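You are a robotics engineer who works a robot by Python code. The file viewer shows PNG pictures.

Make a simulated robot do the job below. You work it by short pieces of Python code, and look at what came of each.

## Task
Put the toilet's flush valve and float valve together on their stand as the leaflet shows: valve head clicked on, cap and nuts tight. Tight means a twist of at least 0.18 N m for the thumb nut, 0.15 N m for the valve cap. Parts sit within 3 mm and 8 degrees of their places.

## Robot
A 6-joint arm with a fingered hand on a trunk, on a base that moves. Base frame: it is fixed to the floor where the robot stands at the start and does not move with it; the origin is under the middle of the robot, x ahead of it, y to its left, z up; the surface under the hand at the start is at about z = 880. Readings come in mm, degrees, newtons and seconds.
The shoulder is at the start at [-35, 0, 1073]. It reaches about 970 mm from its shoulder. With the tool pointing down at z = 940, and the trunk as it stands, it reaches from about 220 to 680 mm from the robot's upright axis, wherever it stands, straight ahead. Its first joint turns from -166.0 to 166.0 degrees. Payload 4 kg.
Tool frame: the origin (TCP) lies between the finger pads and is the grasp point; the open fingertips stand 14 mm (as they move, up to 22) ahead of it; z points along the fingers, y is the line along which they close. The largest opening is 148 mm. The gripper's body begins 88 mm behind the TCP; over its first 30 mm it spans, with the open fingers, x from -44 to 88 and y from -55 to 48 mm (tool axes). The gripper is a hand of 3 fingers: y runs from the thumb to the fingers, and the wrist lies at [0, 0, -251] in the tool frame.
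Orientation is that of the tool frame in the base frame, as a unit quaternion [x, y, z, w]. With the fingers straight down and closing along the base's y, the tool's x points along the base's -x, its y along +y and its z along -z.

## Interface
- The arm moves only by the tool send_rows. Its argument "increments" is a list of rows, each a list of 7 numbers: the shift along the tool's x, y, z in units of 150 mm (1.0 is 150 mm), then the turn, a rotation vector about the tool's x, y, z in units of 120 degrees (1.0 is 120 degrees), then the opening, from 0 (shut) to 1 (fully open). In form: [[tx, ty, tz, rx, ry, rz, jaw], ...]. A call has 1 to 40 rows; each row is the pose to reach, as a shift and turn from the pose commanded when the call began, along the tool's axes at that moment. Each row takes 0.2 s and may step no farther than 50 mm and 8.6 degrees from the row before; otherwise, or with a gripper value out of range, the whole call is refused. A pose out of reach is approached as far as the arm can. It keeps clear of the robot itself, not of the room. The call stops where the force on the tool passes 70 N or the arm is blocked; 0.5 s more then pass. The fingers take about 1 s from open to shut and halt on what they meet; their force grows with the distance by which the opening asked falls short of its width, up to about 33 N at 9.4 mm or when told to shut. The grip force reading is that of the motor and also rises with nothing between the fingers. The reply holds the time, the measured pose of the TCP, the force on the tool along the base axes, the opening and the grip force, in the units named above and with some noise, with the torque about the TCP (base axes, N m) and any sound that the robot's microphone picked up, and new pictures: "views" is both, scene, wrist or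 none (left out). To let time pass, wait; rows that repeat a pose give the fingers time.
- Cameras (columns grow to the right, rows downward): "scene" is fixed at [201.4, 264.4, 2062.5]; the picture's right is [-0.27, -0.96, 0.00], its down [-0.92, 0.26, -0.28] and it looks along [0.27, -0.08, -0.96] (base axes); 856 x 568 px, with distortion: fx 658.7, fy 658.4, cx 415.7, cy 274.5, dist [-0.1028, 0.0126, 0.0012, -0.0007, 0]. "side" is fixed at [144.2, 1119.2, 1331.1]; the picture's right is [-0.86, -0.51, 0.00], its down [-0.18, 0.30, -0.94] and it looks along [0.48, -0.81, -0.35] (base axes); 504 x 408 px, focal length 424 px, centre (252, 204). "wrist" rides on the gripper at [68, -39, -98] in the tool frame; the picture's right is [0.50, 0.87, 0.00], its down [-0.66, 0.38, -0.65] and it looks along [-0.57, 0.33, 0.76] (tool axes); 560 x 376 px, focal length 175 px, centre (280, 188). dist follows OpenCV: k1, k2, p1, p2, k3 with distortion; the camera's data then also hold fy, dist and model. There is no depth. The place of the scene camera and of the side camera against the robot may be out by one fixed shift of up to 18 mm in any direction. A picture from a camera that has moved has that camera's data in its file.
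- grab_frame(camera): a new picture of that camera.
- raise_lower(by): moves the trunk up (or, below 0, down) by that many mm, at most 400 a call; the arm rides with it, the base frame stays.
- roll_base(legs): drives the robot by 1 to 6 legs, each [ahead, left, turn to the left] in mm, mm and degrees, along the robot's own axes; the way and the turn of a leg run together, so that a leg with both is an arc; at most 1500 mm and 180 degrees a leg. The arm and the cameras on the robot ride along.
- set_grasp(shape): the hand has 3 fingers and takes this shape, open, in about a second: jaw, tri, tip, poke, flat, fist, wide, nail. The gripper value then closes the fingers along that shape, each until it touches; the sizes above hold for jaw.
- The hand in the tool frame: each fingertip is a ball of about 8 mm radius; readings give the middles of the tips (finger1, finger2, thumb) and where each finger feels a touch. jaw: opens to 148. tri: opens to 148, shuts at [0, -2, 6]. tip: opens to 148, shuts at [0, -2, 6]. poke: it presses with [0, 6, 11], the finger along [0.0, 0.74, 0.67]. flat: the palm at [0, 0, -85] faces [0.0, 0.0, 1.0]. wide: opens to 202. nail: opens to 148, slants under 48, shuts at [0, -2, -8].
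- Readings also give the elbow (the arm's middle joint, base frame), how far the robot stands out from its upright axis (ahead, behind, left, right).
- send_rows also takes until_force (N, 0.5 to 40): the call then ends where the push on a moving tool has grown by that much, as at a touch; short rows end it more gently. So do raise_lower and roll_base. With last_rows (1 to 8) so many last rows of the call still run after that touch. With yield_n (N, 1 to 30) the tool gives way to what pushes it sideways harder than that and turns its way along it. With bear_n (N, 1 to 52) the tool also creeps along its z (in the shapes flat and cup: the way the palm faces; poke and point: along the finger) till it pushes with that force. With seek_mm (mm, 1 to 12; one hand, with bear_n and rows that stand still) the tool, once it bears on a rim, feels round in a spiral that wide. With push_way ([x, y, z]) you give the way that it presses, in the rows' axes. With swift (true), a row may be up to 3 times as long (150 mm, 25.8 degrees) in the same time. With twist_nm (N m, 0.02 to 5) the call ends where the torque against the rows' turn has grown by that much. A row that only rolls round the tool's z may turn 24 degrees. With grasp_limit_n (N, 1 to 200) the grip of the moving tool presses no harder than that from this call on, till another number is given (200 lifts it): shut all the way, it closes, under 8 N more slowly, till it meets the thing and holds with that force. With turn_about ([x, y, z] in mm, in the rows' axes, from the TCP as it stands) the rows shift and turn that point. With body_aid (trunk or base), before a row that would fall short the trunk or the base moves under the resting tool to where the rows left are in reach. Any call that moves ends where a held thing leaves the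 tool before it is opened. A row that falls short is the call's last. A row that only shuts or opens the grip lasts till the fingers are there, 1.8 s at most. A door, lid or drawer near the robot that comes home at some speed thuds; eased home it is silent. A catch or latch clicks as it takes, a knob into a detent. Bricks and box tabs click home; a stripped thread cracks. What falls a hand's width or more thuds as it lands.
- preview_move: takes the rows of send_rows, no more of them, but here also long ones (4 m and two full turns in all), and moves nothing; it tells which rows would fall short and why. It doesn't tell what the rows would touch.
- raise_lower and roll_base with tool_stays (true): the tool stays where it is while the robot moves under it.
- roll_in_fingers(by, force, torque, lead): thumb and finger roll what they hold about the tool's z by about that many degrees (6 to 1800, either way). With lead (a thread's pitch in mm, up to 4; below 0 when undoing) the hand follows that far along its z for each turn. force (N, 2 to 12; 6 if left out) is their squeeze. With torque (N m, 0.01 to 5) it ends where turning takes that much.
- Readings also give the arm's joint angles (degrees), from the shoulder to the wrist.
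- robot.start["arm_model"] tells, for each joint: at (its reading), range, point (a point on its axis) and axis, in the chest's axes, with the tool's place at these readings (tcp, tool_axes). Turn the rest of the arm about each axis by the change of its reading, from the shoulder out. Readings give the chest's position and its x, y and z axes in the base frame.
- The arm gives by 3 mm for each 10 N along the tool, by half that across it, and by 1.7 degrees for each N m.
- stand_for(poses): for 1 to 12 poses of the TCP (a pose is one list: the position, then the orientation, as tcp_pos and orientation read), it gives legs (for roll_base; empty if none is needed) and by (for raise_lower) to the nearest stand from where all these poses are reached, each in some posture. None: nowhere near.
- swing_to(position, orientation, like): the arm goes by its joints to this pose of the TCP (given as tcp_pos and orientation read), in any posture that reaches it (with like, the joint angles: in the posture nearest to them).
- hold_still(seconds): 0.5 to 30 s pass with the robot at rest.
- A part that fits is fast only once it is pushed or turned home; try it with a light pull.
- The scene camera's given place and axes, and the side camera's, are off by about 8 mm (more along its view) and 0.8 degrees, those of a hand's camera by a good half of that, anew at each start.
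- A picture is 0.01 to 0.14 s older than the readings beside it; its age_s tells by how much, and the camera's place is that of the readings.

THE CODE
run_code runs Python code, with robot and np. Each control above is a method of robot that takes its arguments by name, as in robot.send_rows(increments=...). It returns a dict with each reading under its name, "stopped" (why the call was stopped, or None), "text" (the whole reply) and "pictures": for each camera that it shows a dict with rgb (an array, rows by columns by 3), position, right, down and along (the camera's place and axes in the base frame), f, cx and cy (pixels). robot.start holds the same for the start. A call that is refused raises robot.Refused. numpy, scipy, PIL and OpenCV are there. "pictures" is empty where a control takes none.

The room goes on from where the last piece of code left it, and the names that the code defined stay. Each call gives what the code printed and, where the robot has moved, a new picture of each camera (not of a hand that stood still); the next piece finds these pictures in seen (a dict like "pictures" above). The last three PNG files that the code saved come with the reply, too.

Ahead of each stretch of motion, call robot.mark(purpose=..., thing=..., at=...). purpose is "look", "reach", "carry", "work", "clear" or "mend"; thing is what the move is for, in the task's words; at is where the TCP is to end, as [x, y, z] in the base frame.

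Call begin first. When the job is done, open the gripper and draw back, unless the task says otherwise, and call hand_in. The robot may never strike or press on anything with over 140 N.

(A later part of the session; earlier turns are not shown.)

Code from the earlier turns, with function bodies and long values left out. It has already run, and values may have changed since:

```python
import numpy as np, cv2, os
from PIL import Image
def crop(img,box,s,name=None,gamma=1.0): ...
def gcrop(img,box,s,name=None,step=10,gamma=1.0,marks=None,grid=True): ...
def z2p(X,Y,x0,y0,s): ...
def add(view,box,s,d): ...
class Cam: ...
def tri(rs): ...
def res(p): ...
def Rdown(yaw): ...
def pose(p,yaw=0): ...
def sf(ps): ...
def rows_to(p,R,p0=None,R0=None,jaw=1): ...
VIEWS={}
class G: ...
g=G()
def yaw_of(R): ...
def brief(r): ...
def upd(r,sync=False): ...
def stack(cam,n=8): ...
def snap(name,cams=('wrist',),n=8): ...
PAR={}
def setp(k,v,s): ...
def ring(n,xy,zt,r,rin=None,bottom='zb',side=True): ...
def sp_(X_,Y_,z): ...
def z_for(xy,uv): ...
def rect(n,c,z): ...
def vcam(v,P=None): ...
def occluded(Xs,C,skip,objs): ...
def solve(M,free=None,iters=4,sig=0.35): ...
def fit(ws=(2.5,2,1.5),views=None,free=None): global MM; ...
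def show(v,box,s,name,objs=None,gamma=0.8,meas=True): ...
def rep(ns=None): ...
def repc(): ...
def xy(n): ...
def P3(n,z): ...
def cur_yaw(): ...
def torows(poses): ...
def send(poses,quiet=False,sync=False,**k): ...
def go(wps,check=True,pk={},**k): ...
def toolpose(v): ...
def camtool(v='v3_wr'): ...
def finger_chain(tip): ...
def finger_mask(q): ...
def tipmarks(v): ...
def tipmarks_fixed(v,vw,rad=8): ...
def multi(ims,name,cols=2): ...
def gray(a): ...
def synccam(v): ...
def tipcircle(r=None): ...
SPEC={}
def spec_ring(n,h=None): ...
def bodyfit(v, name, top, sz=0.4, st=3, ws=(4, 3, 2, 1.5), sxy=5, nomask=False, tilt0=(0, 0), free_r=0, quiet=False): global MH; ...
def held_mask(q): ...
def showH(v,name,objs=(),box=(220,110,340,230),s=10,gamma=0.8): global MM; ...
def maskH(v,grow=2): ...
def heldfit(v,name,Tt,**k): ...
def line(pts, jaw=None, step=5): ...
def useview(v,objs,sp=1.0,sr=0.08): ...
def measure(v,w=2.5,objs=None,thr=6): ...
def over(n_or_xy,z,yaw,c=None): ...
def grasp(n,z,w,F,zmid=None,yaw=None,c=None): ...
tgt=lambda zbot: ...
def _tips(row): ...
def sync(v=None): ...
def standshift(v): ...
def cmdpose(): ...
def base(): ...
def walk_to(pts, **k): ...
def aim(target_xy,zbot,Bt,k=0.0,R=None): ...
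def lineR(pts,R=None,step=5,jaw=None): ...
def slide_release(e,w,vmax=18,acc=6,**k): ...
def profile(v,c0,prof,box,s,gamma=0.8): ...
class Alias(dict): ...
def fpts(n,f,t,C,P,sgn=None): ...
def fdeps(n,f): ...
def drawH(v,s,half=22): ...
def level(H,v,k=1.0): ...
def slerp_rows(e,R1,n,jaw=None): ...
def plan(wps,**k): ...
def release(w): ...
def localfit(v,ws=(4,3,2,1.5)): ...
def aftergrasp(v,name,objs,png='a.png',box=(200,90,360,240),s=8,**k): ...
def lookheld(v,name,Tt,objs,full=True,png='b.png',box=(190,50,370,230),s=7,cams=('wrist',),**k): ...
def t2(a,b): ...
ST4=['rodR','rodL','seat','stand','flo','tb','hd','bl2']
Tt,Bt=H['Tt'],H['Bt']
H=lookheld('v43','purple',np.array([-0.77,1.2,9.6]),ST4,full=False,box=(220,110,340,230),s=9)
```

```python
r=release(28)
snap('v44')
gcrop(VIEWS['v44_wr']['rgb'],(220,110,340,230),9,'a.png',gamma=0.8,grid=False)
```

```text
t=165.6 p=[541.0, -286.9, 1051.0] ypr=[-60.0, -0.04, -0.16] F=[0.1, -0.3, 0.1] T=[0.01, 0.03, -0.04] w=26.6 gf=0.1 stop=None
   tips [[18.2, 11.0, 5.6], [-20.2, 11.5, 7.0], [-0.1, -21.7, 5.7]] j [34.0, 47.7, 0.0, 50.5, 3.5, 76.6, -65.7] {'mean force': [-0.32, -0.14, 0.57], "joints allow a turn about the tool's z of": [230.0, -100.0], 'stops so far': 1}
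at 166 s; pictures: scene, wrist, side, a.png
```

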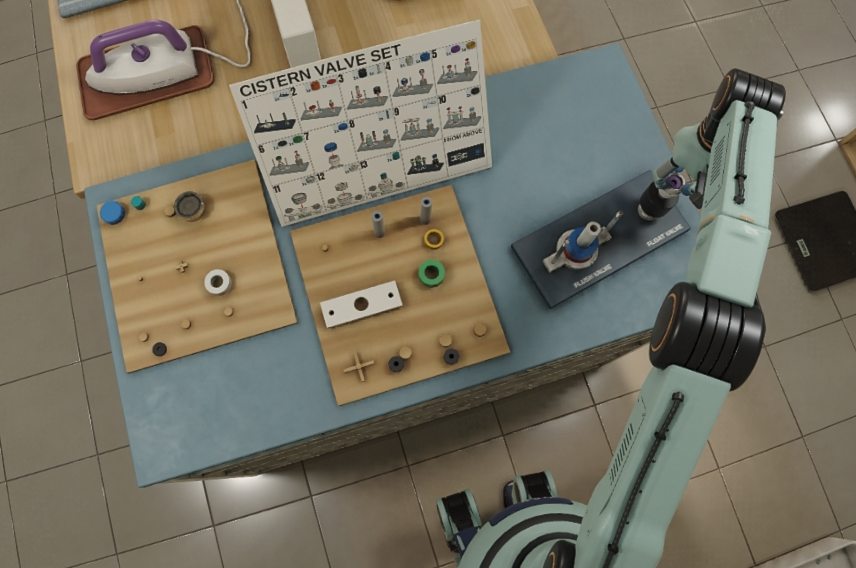

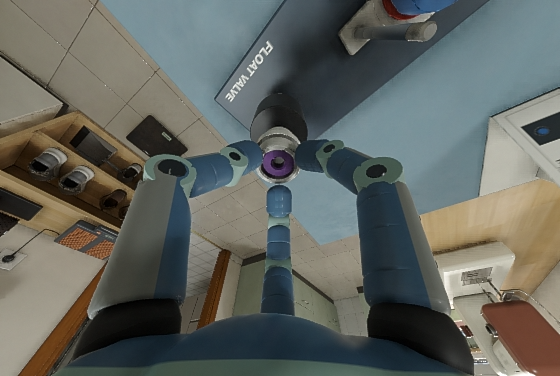

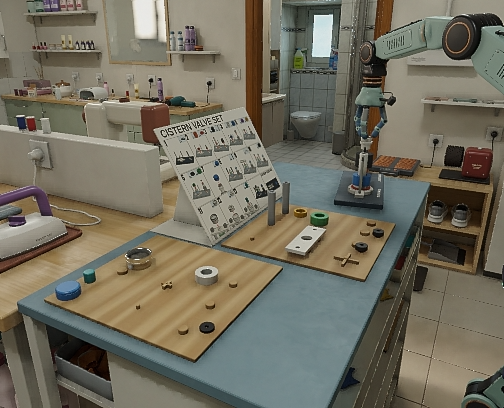

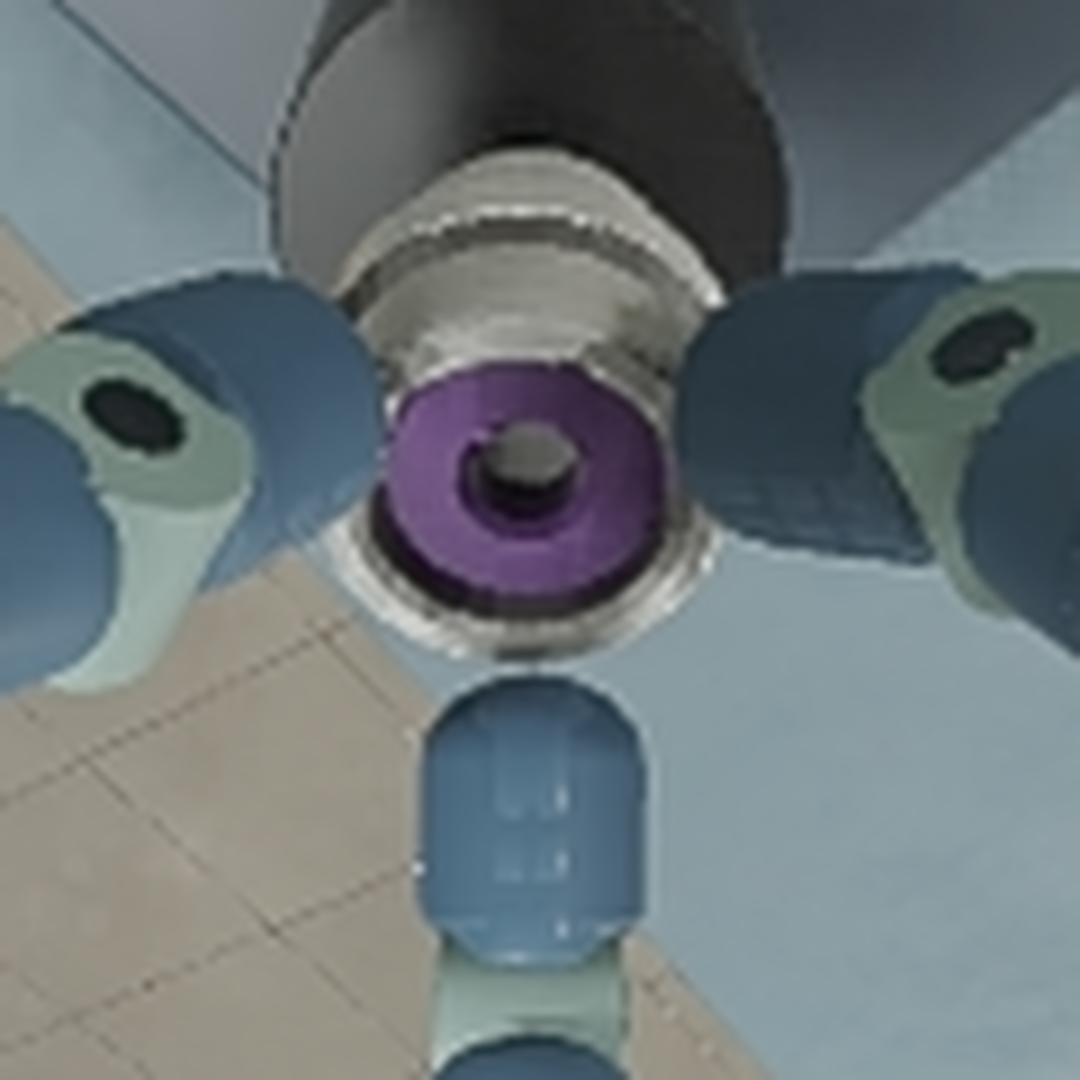

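```python
useview('v44_wr',ST4); localfit('v44_wr'); sync('v44_wr')
c0=xy('hd')
ims=[]
for z in (1029,1031,1033):
    ims.append(profile('v44_wr',c0,[(12.2,z),(5.5,z)],(250,135,310,195),9))
ims.append(profile('v44_wr',c0,[(17.5,1034),(13.3,1033.4)],(250,135,310,195),9))
multi(ims,'a.png')
print(VIEWS['v0_sc']['rgb'].shape)
```

```text
fit 4 (218, np.float64(0.2891228369619795)); fit 3 (219, np.float64(0.21159931075318872)); fit 2 (217, np.float64(0.1858672963623596)); fit 1.5 (209, np.float64(0.1827851975418727)); 
cmd [ 541.49 -286.8  1051.37] [-6.001e+01  1.000e-02  0.000e+00] actual-cmd [-0.17 -1.08  0.11] [ 0.02 -0.17 -0.16]
(568, 856, 3)
at 166 s; pictures: scene, wrist, side, a.png
```

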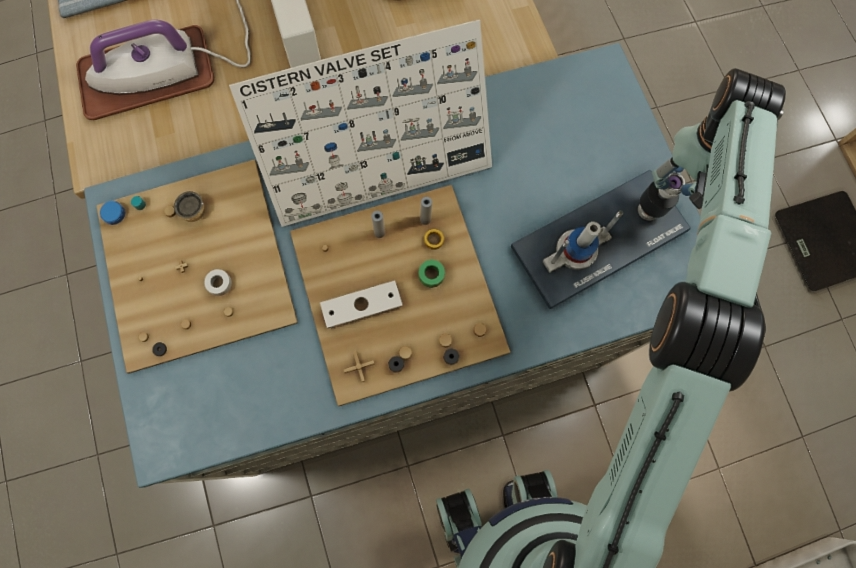

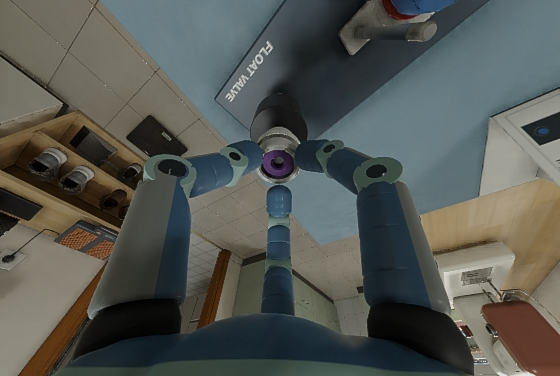

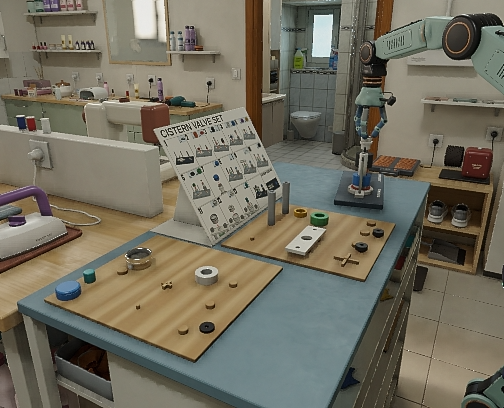

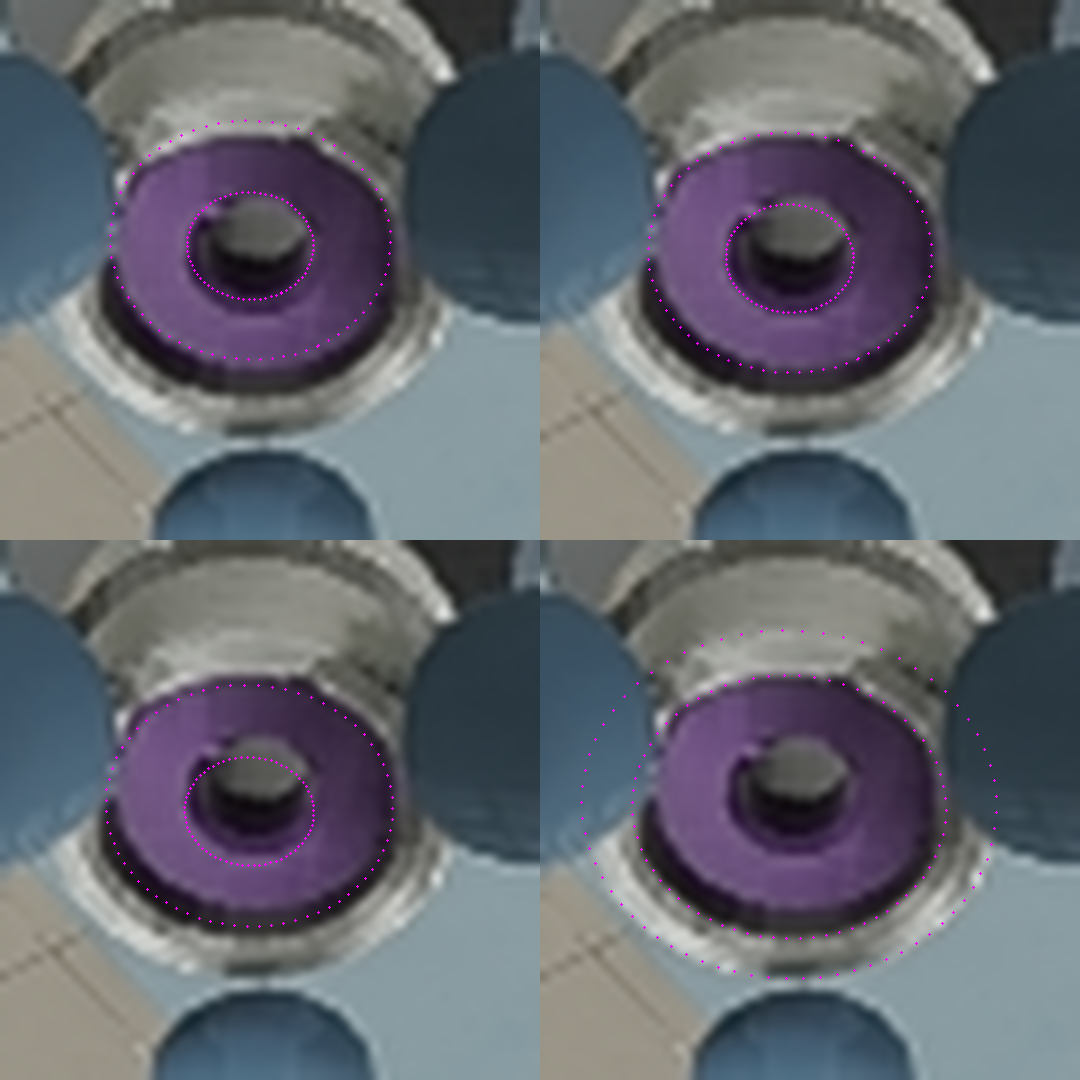

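```python
robot.mark(purpose='reach',thing='yellow ring',at=[float(v) for v in over('yellow',904.5,-78)])
e=over('yellow',952,-78)
r=go([((541.5,-284,1082),-61,32,22),(np.r_[e[0]-2,e[1]-12,1020],-78,50,35),(e,-78,50)])
snap('v45'); 
print(PAR['slB.x'],PAR['slB.y'])
useview('v45_wr',['yellow','green','slA','slB','plate','hC','hR','hL','RB','nutA','nutB'])
localfit('v45_wr'); fit((2,1.5)); sync('v45_wr'); rep(['yellow','green','slB','slA'])
show('v45_wr',(130,0,430,230),4,'a.png')
```

```text
t=168.9 p=[589.0, 120.8, 953.5] ypr=[-78.14, -0.18, -0.14] F=[-0.2, 0.2, -0.8] T=[0.03, 0.02, -0.01] w=47.4 gf=0.0 stop=None
   tips [[28.2, 15.7, 5.7], [-28.5, 17.2, 5.3], [-0.4, -32.8, 6.2]] j [-4.3, 40.7, 0.0, 79.5, -0.7, 53.5, -8.3] {"joints allow a turn about the tool's z of": [180.0, -160.0], 'stops so far': 1}
633.9244288261376 125.59279268726961
fit 4 (545, np.float64(0.32274699841834215)); fit 3 (542, np.float64(0.31664808940885747)); fit 2 (532, np.float64(0.2939016159958098)); fit 1.5 (510, np.float64(0.27590823434251477)); 
fit 2 (18917, np.float64(0.18842514007174974)); fit 1.5 (18567, np.float64(0.18238973525043534)); 
cmd [590.5  120.96 952.29] [-78.   0.   0.] actual-cmd [-1.58 -0.97  0.25] [-0.13 -0.18 -0.13]
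yellow x=590.3(0.3) y=121.0(0.3) z=898.6(0.1) r=17.8(0.0) ri=12.7(0.0)
green x=526.4(0.3) y=143.2(0.3) z=906.5(0.1) r=23.5(0.0) ri=12.7(0.0)
slB x=633.9(0.4) y=125.7(0.3) z=974.7(0.1) r=9.7(0.0) ri=4.2(0.1)
slA x=630.2(0.4) y=215.4(0.4) z=974.6(0.1) r=9.7(0.0) ri=4.4(0.0)
at 169 s; pictures: scene, wrist, side, a.png
```

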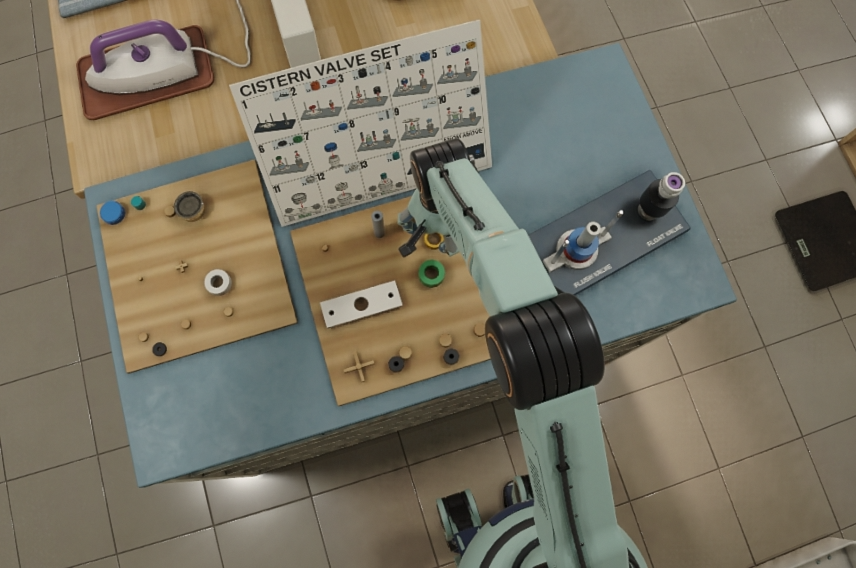

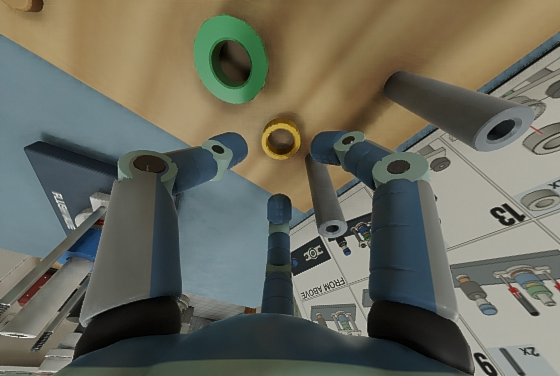

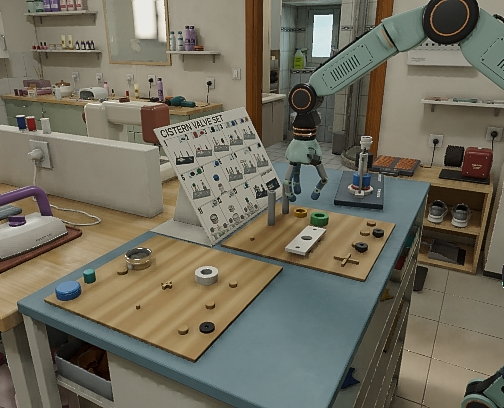

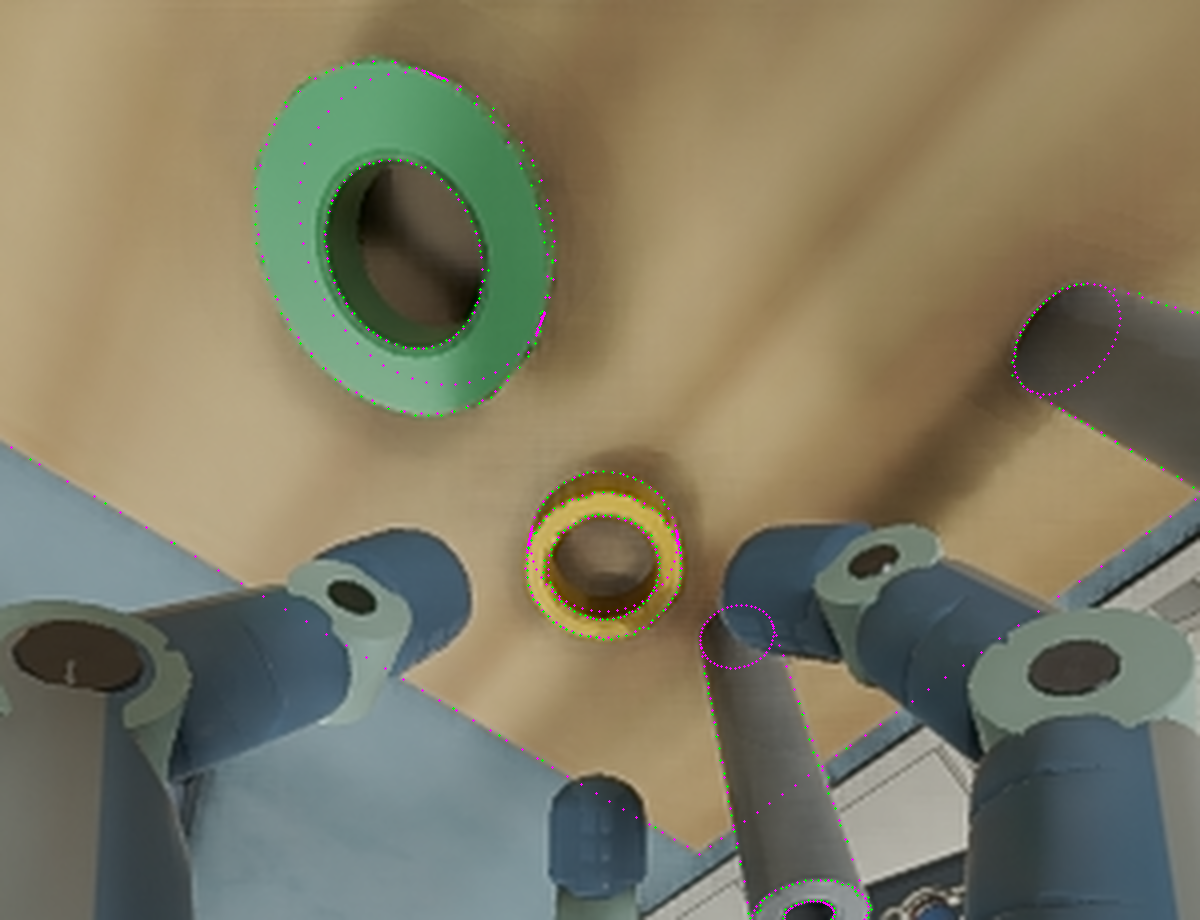

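```python
spec_ring('yellow')
r=grasp('yellow',904.5,48,10)
H=aftergrasp('v46','yellow',['green','slA','slB','RB'])
```

```text
t=171.5 p=[591.6, 120.4, 904.6] ypr=[-78.14, -0.18, -0.14] F=[-0.2, 0.0, 0.2] T=[0.02, 0.01, -0.03] w=29.2 gf=9.6 stop=None
   tips [[19.6, 11.6, 6.6], [-20.8, 12.0, 5.1], [0.3, -22.4, 5.8]] j [-4.2, 45.1, 0.0, 79.8, -0.7, 48.9, -8.3] {'touch': [[16.4, 9.6, 5.4], [-16.0, 7.4, 6.1], [-0.6, -16.2, 5.8]], "joints allow a turn about the tool's z of": [180.0, -160.0], 'stops so far': 1}
fit 3 (152, np.float64(0.7025775673367952)); fit 2 (146, np.float64(0.5203757745377253)); fit 1.5 (127, np.float64(0.35352556809082736)); 
yellow (115, np.float64(0.2042615875263216)) top [592.42 120.59 898.78] bottom [592.74 120.5  885.93] tilt [-1.4  0.4] sd [np.float64(0.13), np.float64(0.16), np.float64(0.27), np.float64(0.64), np.float64(0.66)] tool T,B [1.12 1.21 5.81] [ 1.03  1.46 18.67] {}
cmd [590.68 121.1  904.31] [-78.   0.  -0.] actual-cmd [ 0.76 -1.84  0.29] [-0.09 -0.26 -0.21]
[[20.0, 12.0, 5.8], [-20.1, 12.2, 6.1], [-0.2, -22.1, 6.1]]
at 172 s; pictures: scene, wrist, side, a.png
```

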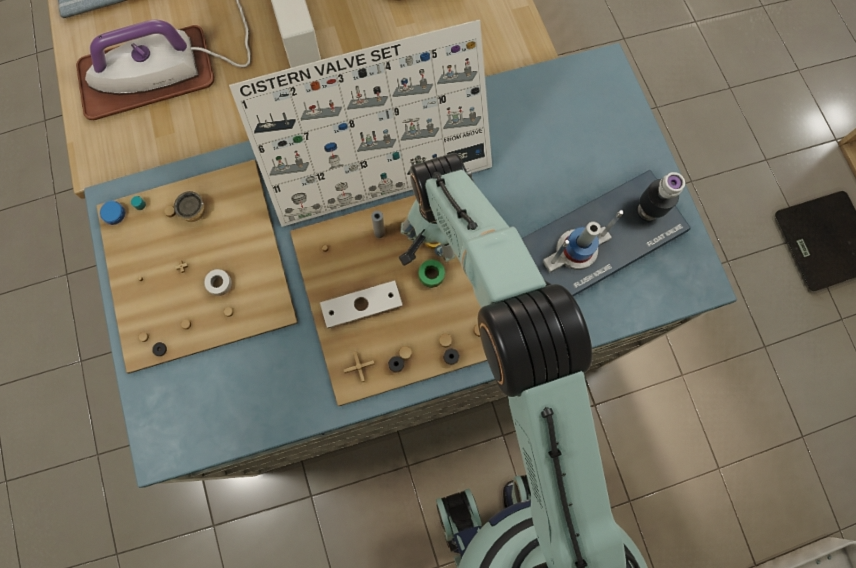

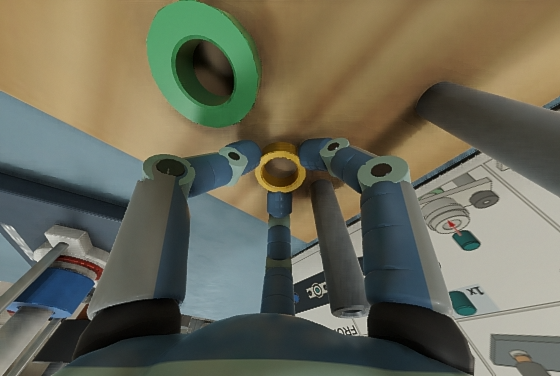

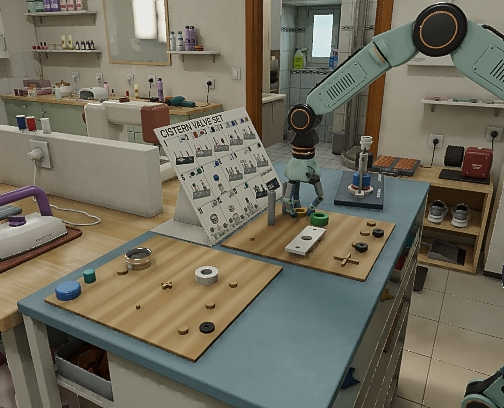

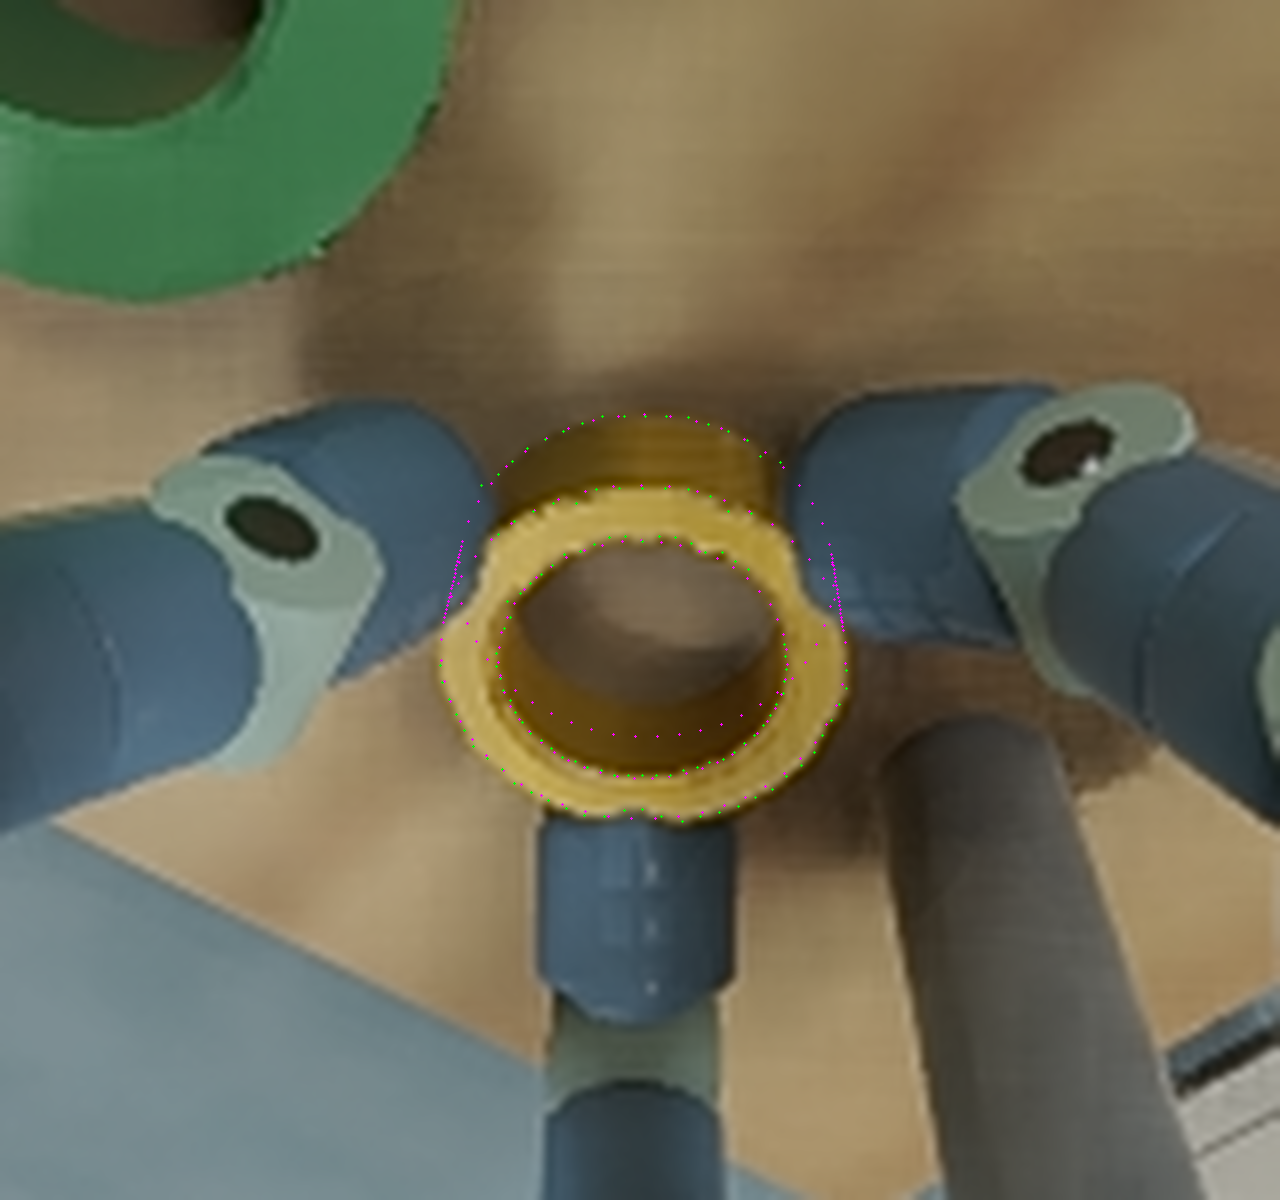

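```python
Tt,Bt=H['Tt'].copy(),H['Bt'].copy()
e=aim(xy('tb'),1017.5+18,Bt,0,Rdown(-76))
robot.mark(purpose='carry',thing='yellow ring',at=[float(e[0]),float(e[1]),968.0])
r=go([((590.6,121,1010),-78,0,20),((560,40,1078),-77,0,40),(np.r_[e[0]+2,e[1]+6,1076],-76,0,18),(e,-76,0)])
H=lookheld('v47','yellow',Tt,ST4)
print(xy('tb'),PAR['tb.z'])
```

```text
t=174.4 p=[498.1, -130.9, 1057.1] ypr=[-76.03, 0.14, -0.18] F=[-0.4, 0.8, 0.3] T=[-0.01, -0.03, 0.0] w=29.8 gf=10.3 stop=None
   tips [[19.6, 11.6, 6.6], [-20.2, 11.3, 5.0], [0.3, -22.4, 5.8]] j [23.0, 27.2, 0.0, 86.4, 2.5, 61.0, -39.1] {'touch': [[15.3, 9.0, 6.0], [-16.4, 7.5, 6.9], [-0.8, -17.5, 5.4]], "joints allow a turn about the tool's z of": [210.0, -130.0], 'stops so far': 1}
fit 4 (374, np.float64(0.46631015834157663)); fit 3 (367, np.float64(0.32172589038490934)); fit 2 (359, np.float64(0.2972001633428721)); fit 1.5 (346, np.float64(0.2759939171785879)); 
fit 2 (19447, np.float64(0.190708679703166)); fit 1.5 (19068, np.float64(0.18349095134948173)); 
cmd [ 500.24 -130.07 1054.22] [-75.99   0.     0.  ] actual-cmd [-2.57 -2.7   1.82] [-0.04  0.12 -0.16]
yellow (113, np.float64(0.210630171837703)) top [ 498.61 -131.83 1050.29] bottom [ 498.9  -132.   1037.43] tilt [-1.3  0.8] sd [np.float64(0.12), np.float64(0.13), np.float64(0.24), np.float64(0.64), np.float64(0.63)] tool T,B [0.7  1.16 5.75] [ 0.49  1.44 18.6 ] {}
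[ 501.30402866 -128.66968244] 1017.2983744213426
at 174 s; pictures: scene, wrist, side, b.png
```

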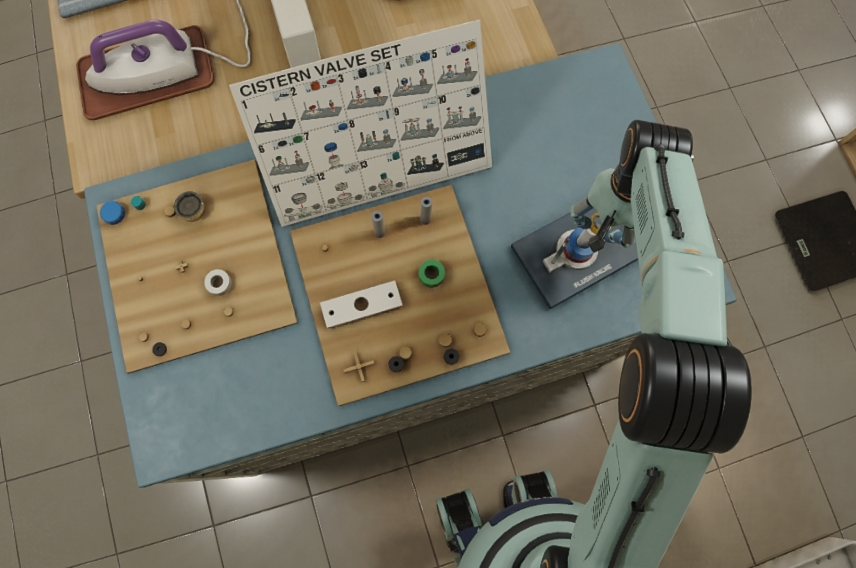

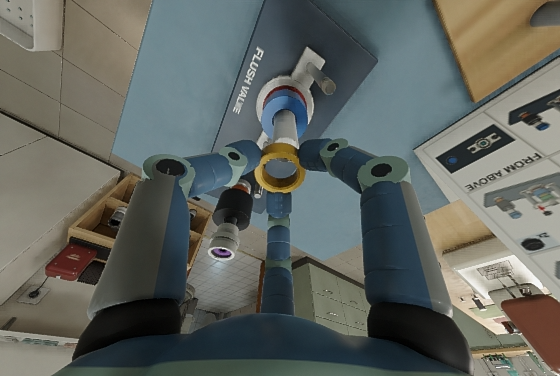

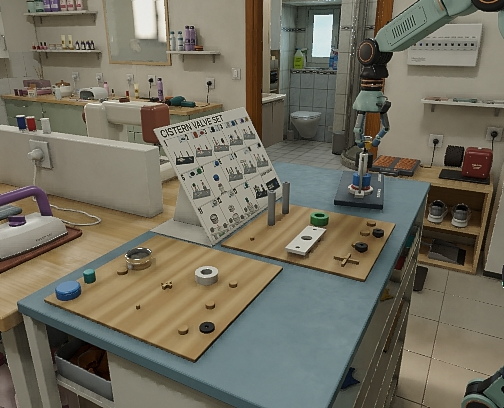

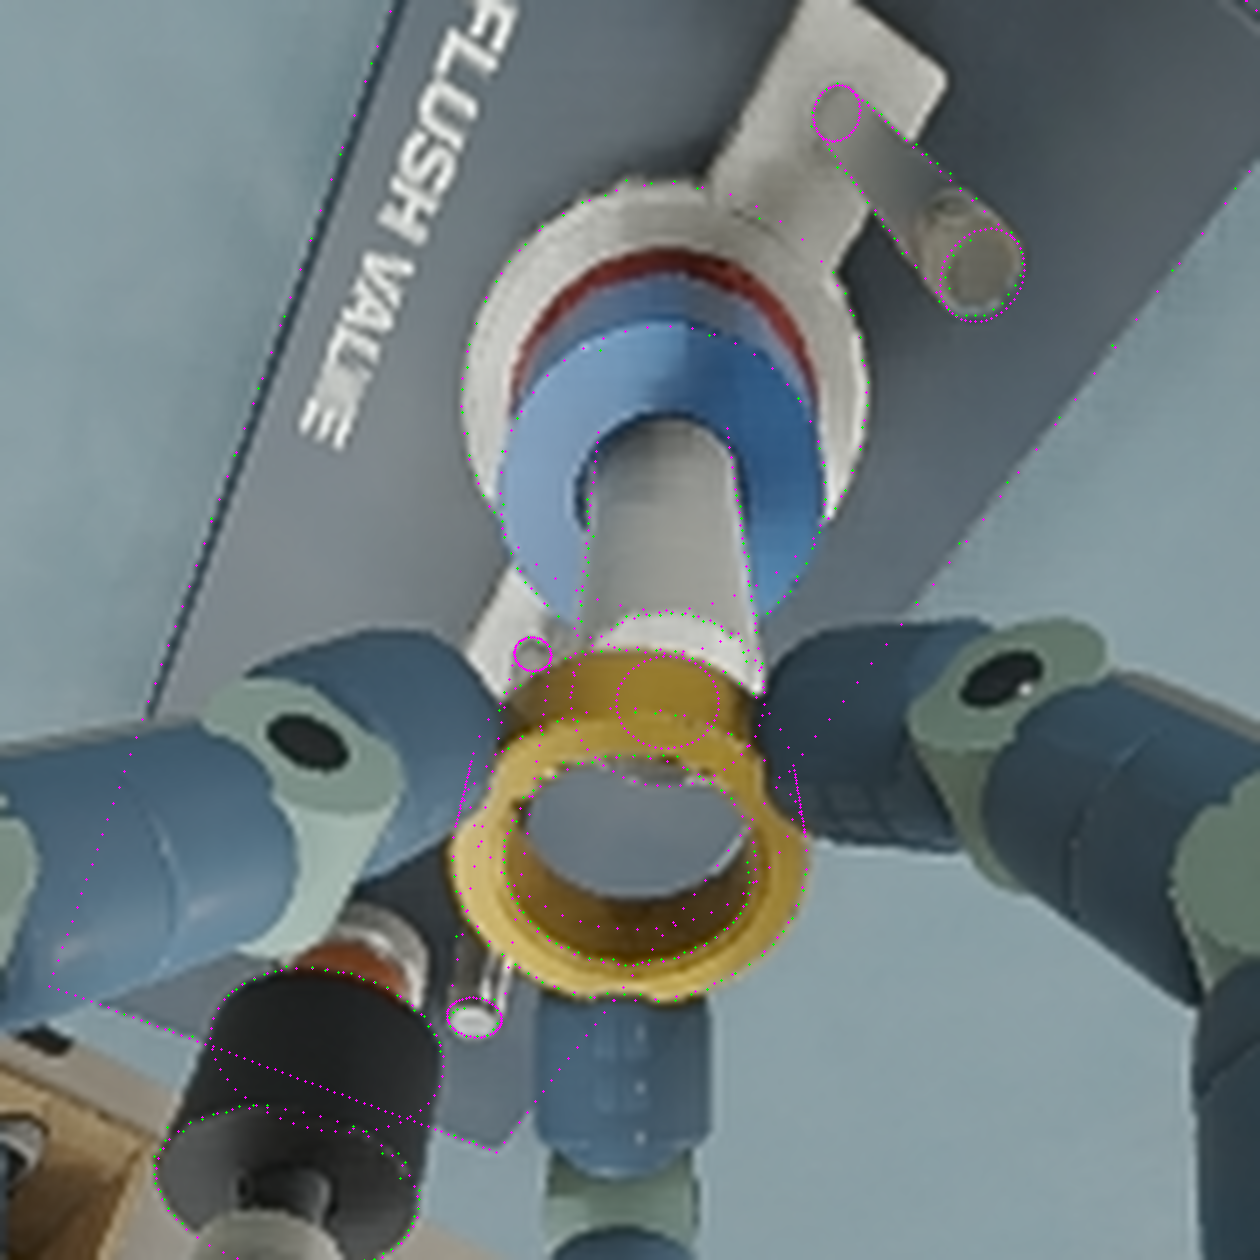

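```python
Tt,Bt=H['Tt'].copy(),H['Bt'].copy()
Bt[:2]=(Tt[:2]+Bt[:2])/2
e1=aim(xy('tb'),1025,Bt,0.4); e2=aim(xy('tb'),1003,Bt,0.3)
print(e1,e2)
r=send(lineR([e1,e2],step=4),until_force=4)
H=lookheld('v48','yellow',Tt,ST4,full=False)
```

```text
[ 501.21685988 -128.48005724 1043.59849556] [ 500.95972064 -128.75036535 1021.59849556]
t=176.7 p=[501.1, -129.3, 1020.7] ypr=[-76.03, 0.3, -0.2] F=[-0.4, -0.6, 0.2] T=[-0.03, 0.02, 0.0] w=28.8 gf=9.8 stop=None
   tips [[19.6, 11.6, 6.6], [-20.2, 11.3, 5.0], [0.3, -22.4, 5.8]] j [22.5, 29.7, 0.0, 88.2, 2.5, 56.7, -38.8] {'touch': [[15.9, 9.0, 5.2], [-15.7, 7.6, 6.4], [-1.1, -17.5, 6.1]], "joints allow a turn about the tool's z of": [210.0, -130.0], 'stops so far': 1}
fit 4 (343, np.float64(0.36877954965883)); fit 3 (339, np.float64(0.3071377968146202)); fit 2 (330, np.float64(0.2775425893444827)); fit 1.5 (327, np.float64(0.26938307264349703)); 
cmd [ 500.84 -128.89 1021.41] [-7.6e+01  1.0e-02 -0.0e+00] actual-cmd [-0.07 -1.43  0.45] [-0.13  0.35 -0.13]
yellow (115, np.float64(0.32586408816276824)) top [ 501.61 -129.84 1016.03] bottom [ 501.66 -129.14 1003.19] tilt [-0.3 -3.1] sd [np.float64(0.13), np.float64(0.13), np.float64(0.26), np.float64(0.62), np.float64(0.66)] tool T,B [0.27 0.96 5.82] [ 0.95  1.27 18.65] {}
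at 177 s; pictures: scene, wrist, side, b.png
```

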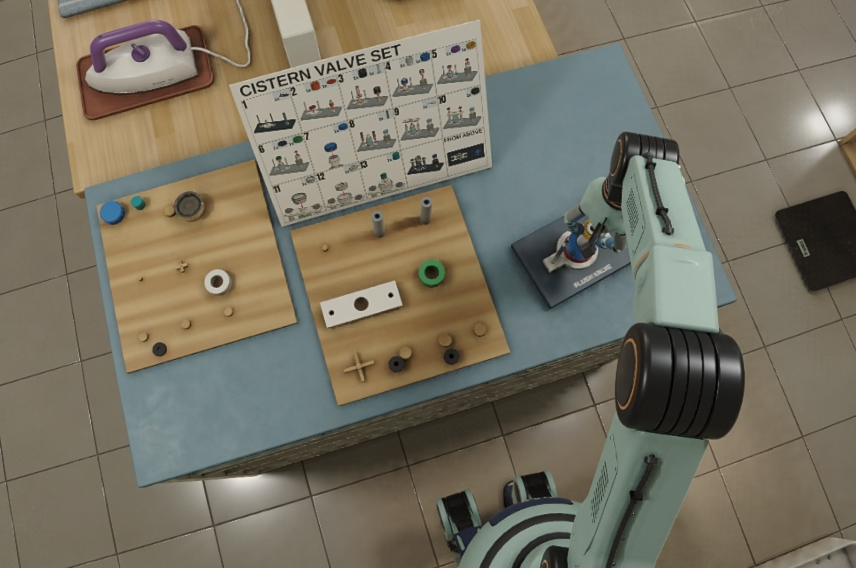

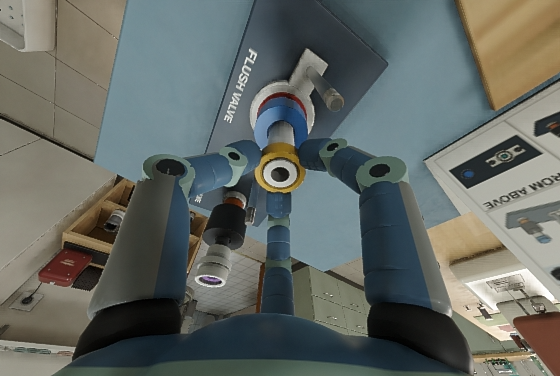

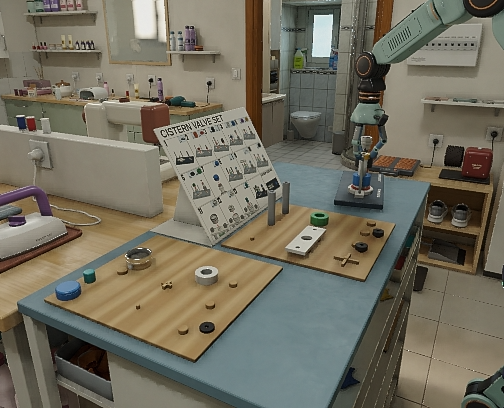

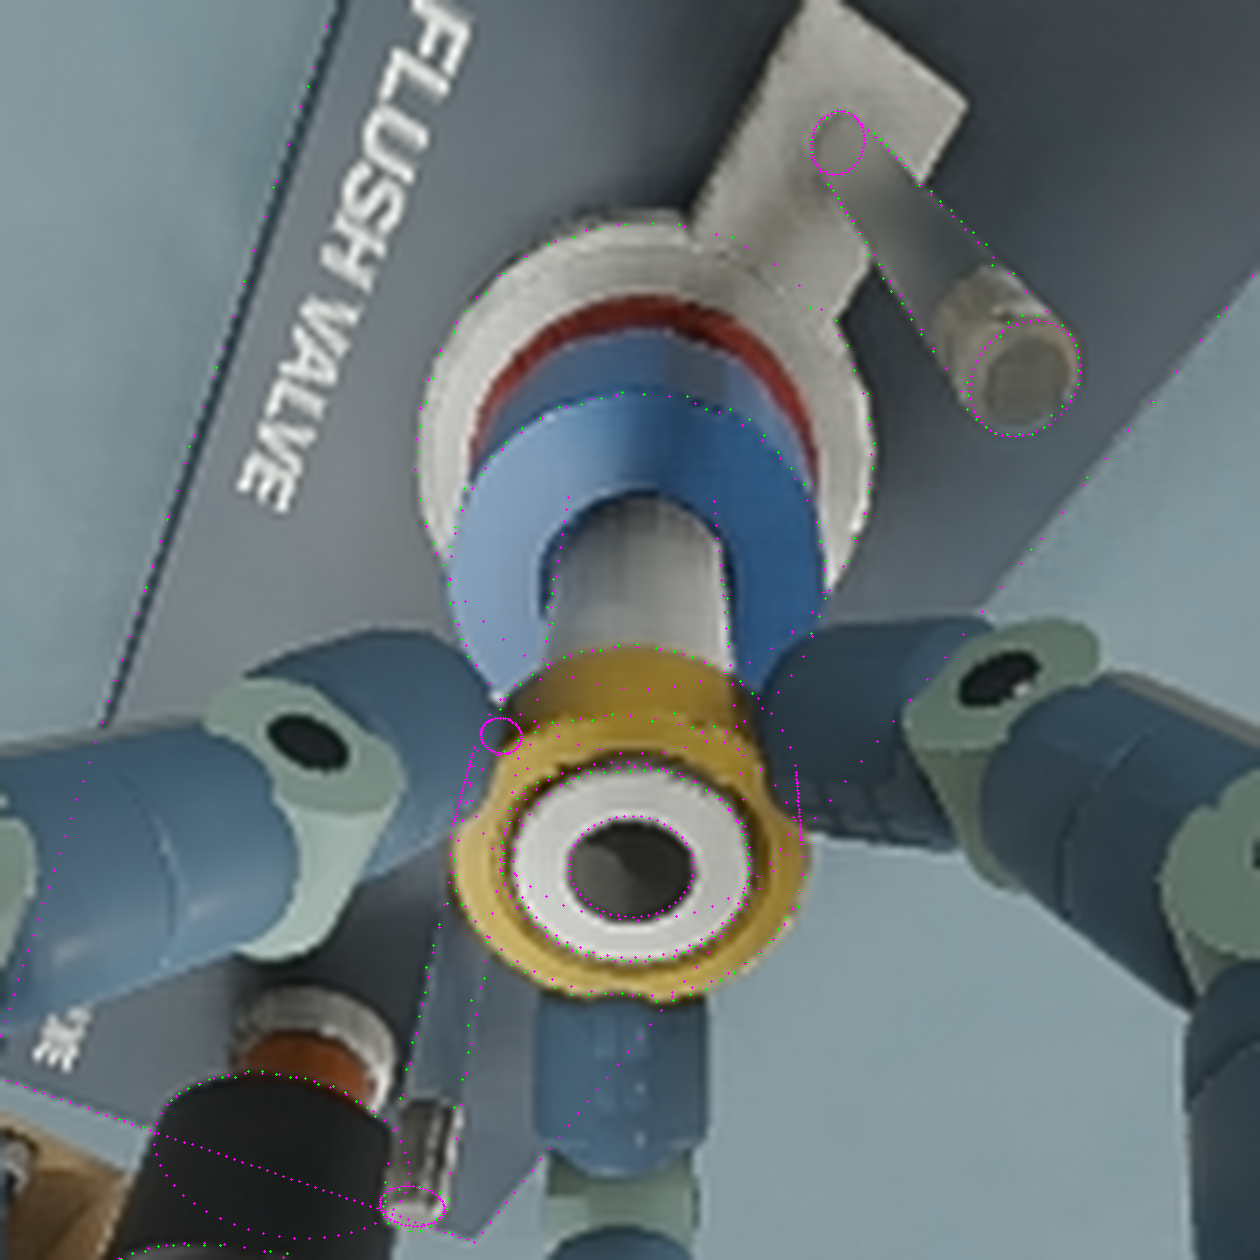

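```python
e=np.r_[g.P[0]+0.1,g.P[1]+0.6,949.4+18.6+1.0]
r=slide_release(e,42)
snap('v49'); useview('v49_wr',['rodR','rodL','seat','stand','flo','tb','hd']); localfit('v49_wr'); sync('v49_wr')
im1=profile('v49_wr',xy('tb'),[(17.8,962.3),(17.8,949.4),(26.3,949.4)],(220,110,340,230),8)
im1.save('a.png')
```

```text
t=179.2 p=[498.7, -129.1, 969.6] ypr=[-76.03, 0.3, -0.2] F=[-0.7, 0.5, -0.1] T=[-0.01, -0.01, 0.0] w=42.4 gf=0.0 stop=None
   tips [[26.3, 14.7, 5.0], [-25.6, 15.0, 6.2], [-0.2, -29.1, 6.1]] j [22.3, 33.7, 0.0, 90.9, 2.7, 50.0, -38.9] {"joints allow a turn about the tool's z of": [210.0, -130.0], 'stops so far': 1}
fit 4 (253, np.float64(0.3553112579682259)); fit 3 (253, np.float64(0.2909697744808917)); fit 2 (244, np.float64(0.24358044883281835)); fit 1.5 (241, np.float64(0.23641599755046075)); 
cmd [ 501.02 -128.18  969.22] [-7.6e+01 -1.0e-02  0.0e+00] actual-cmd [-2.   -1.72  0.06] [-0.08  0.29 -0.14]
at 179 s; pictures: scene, wrist, side, a.png
```

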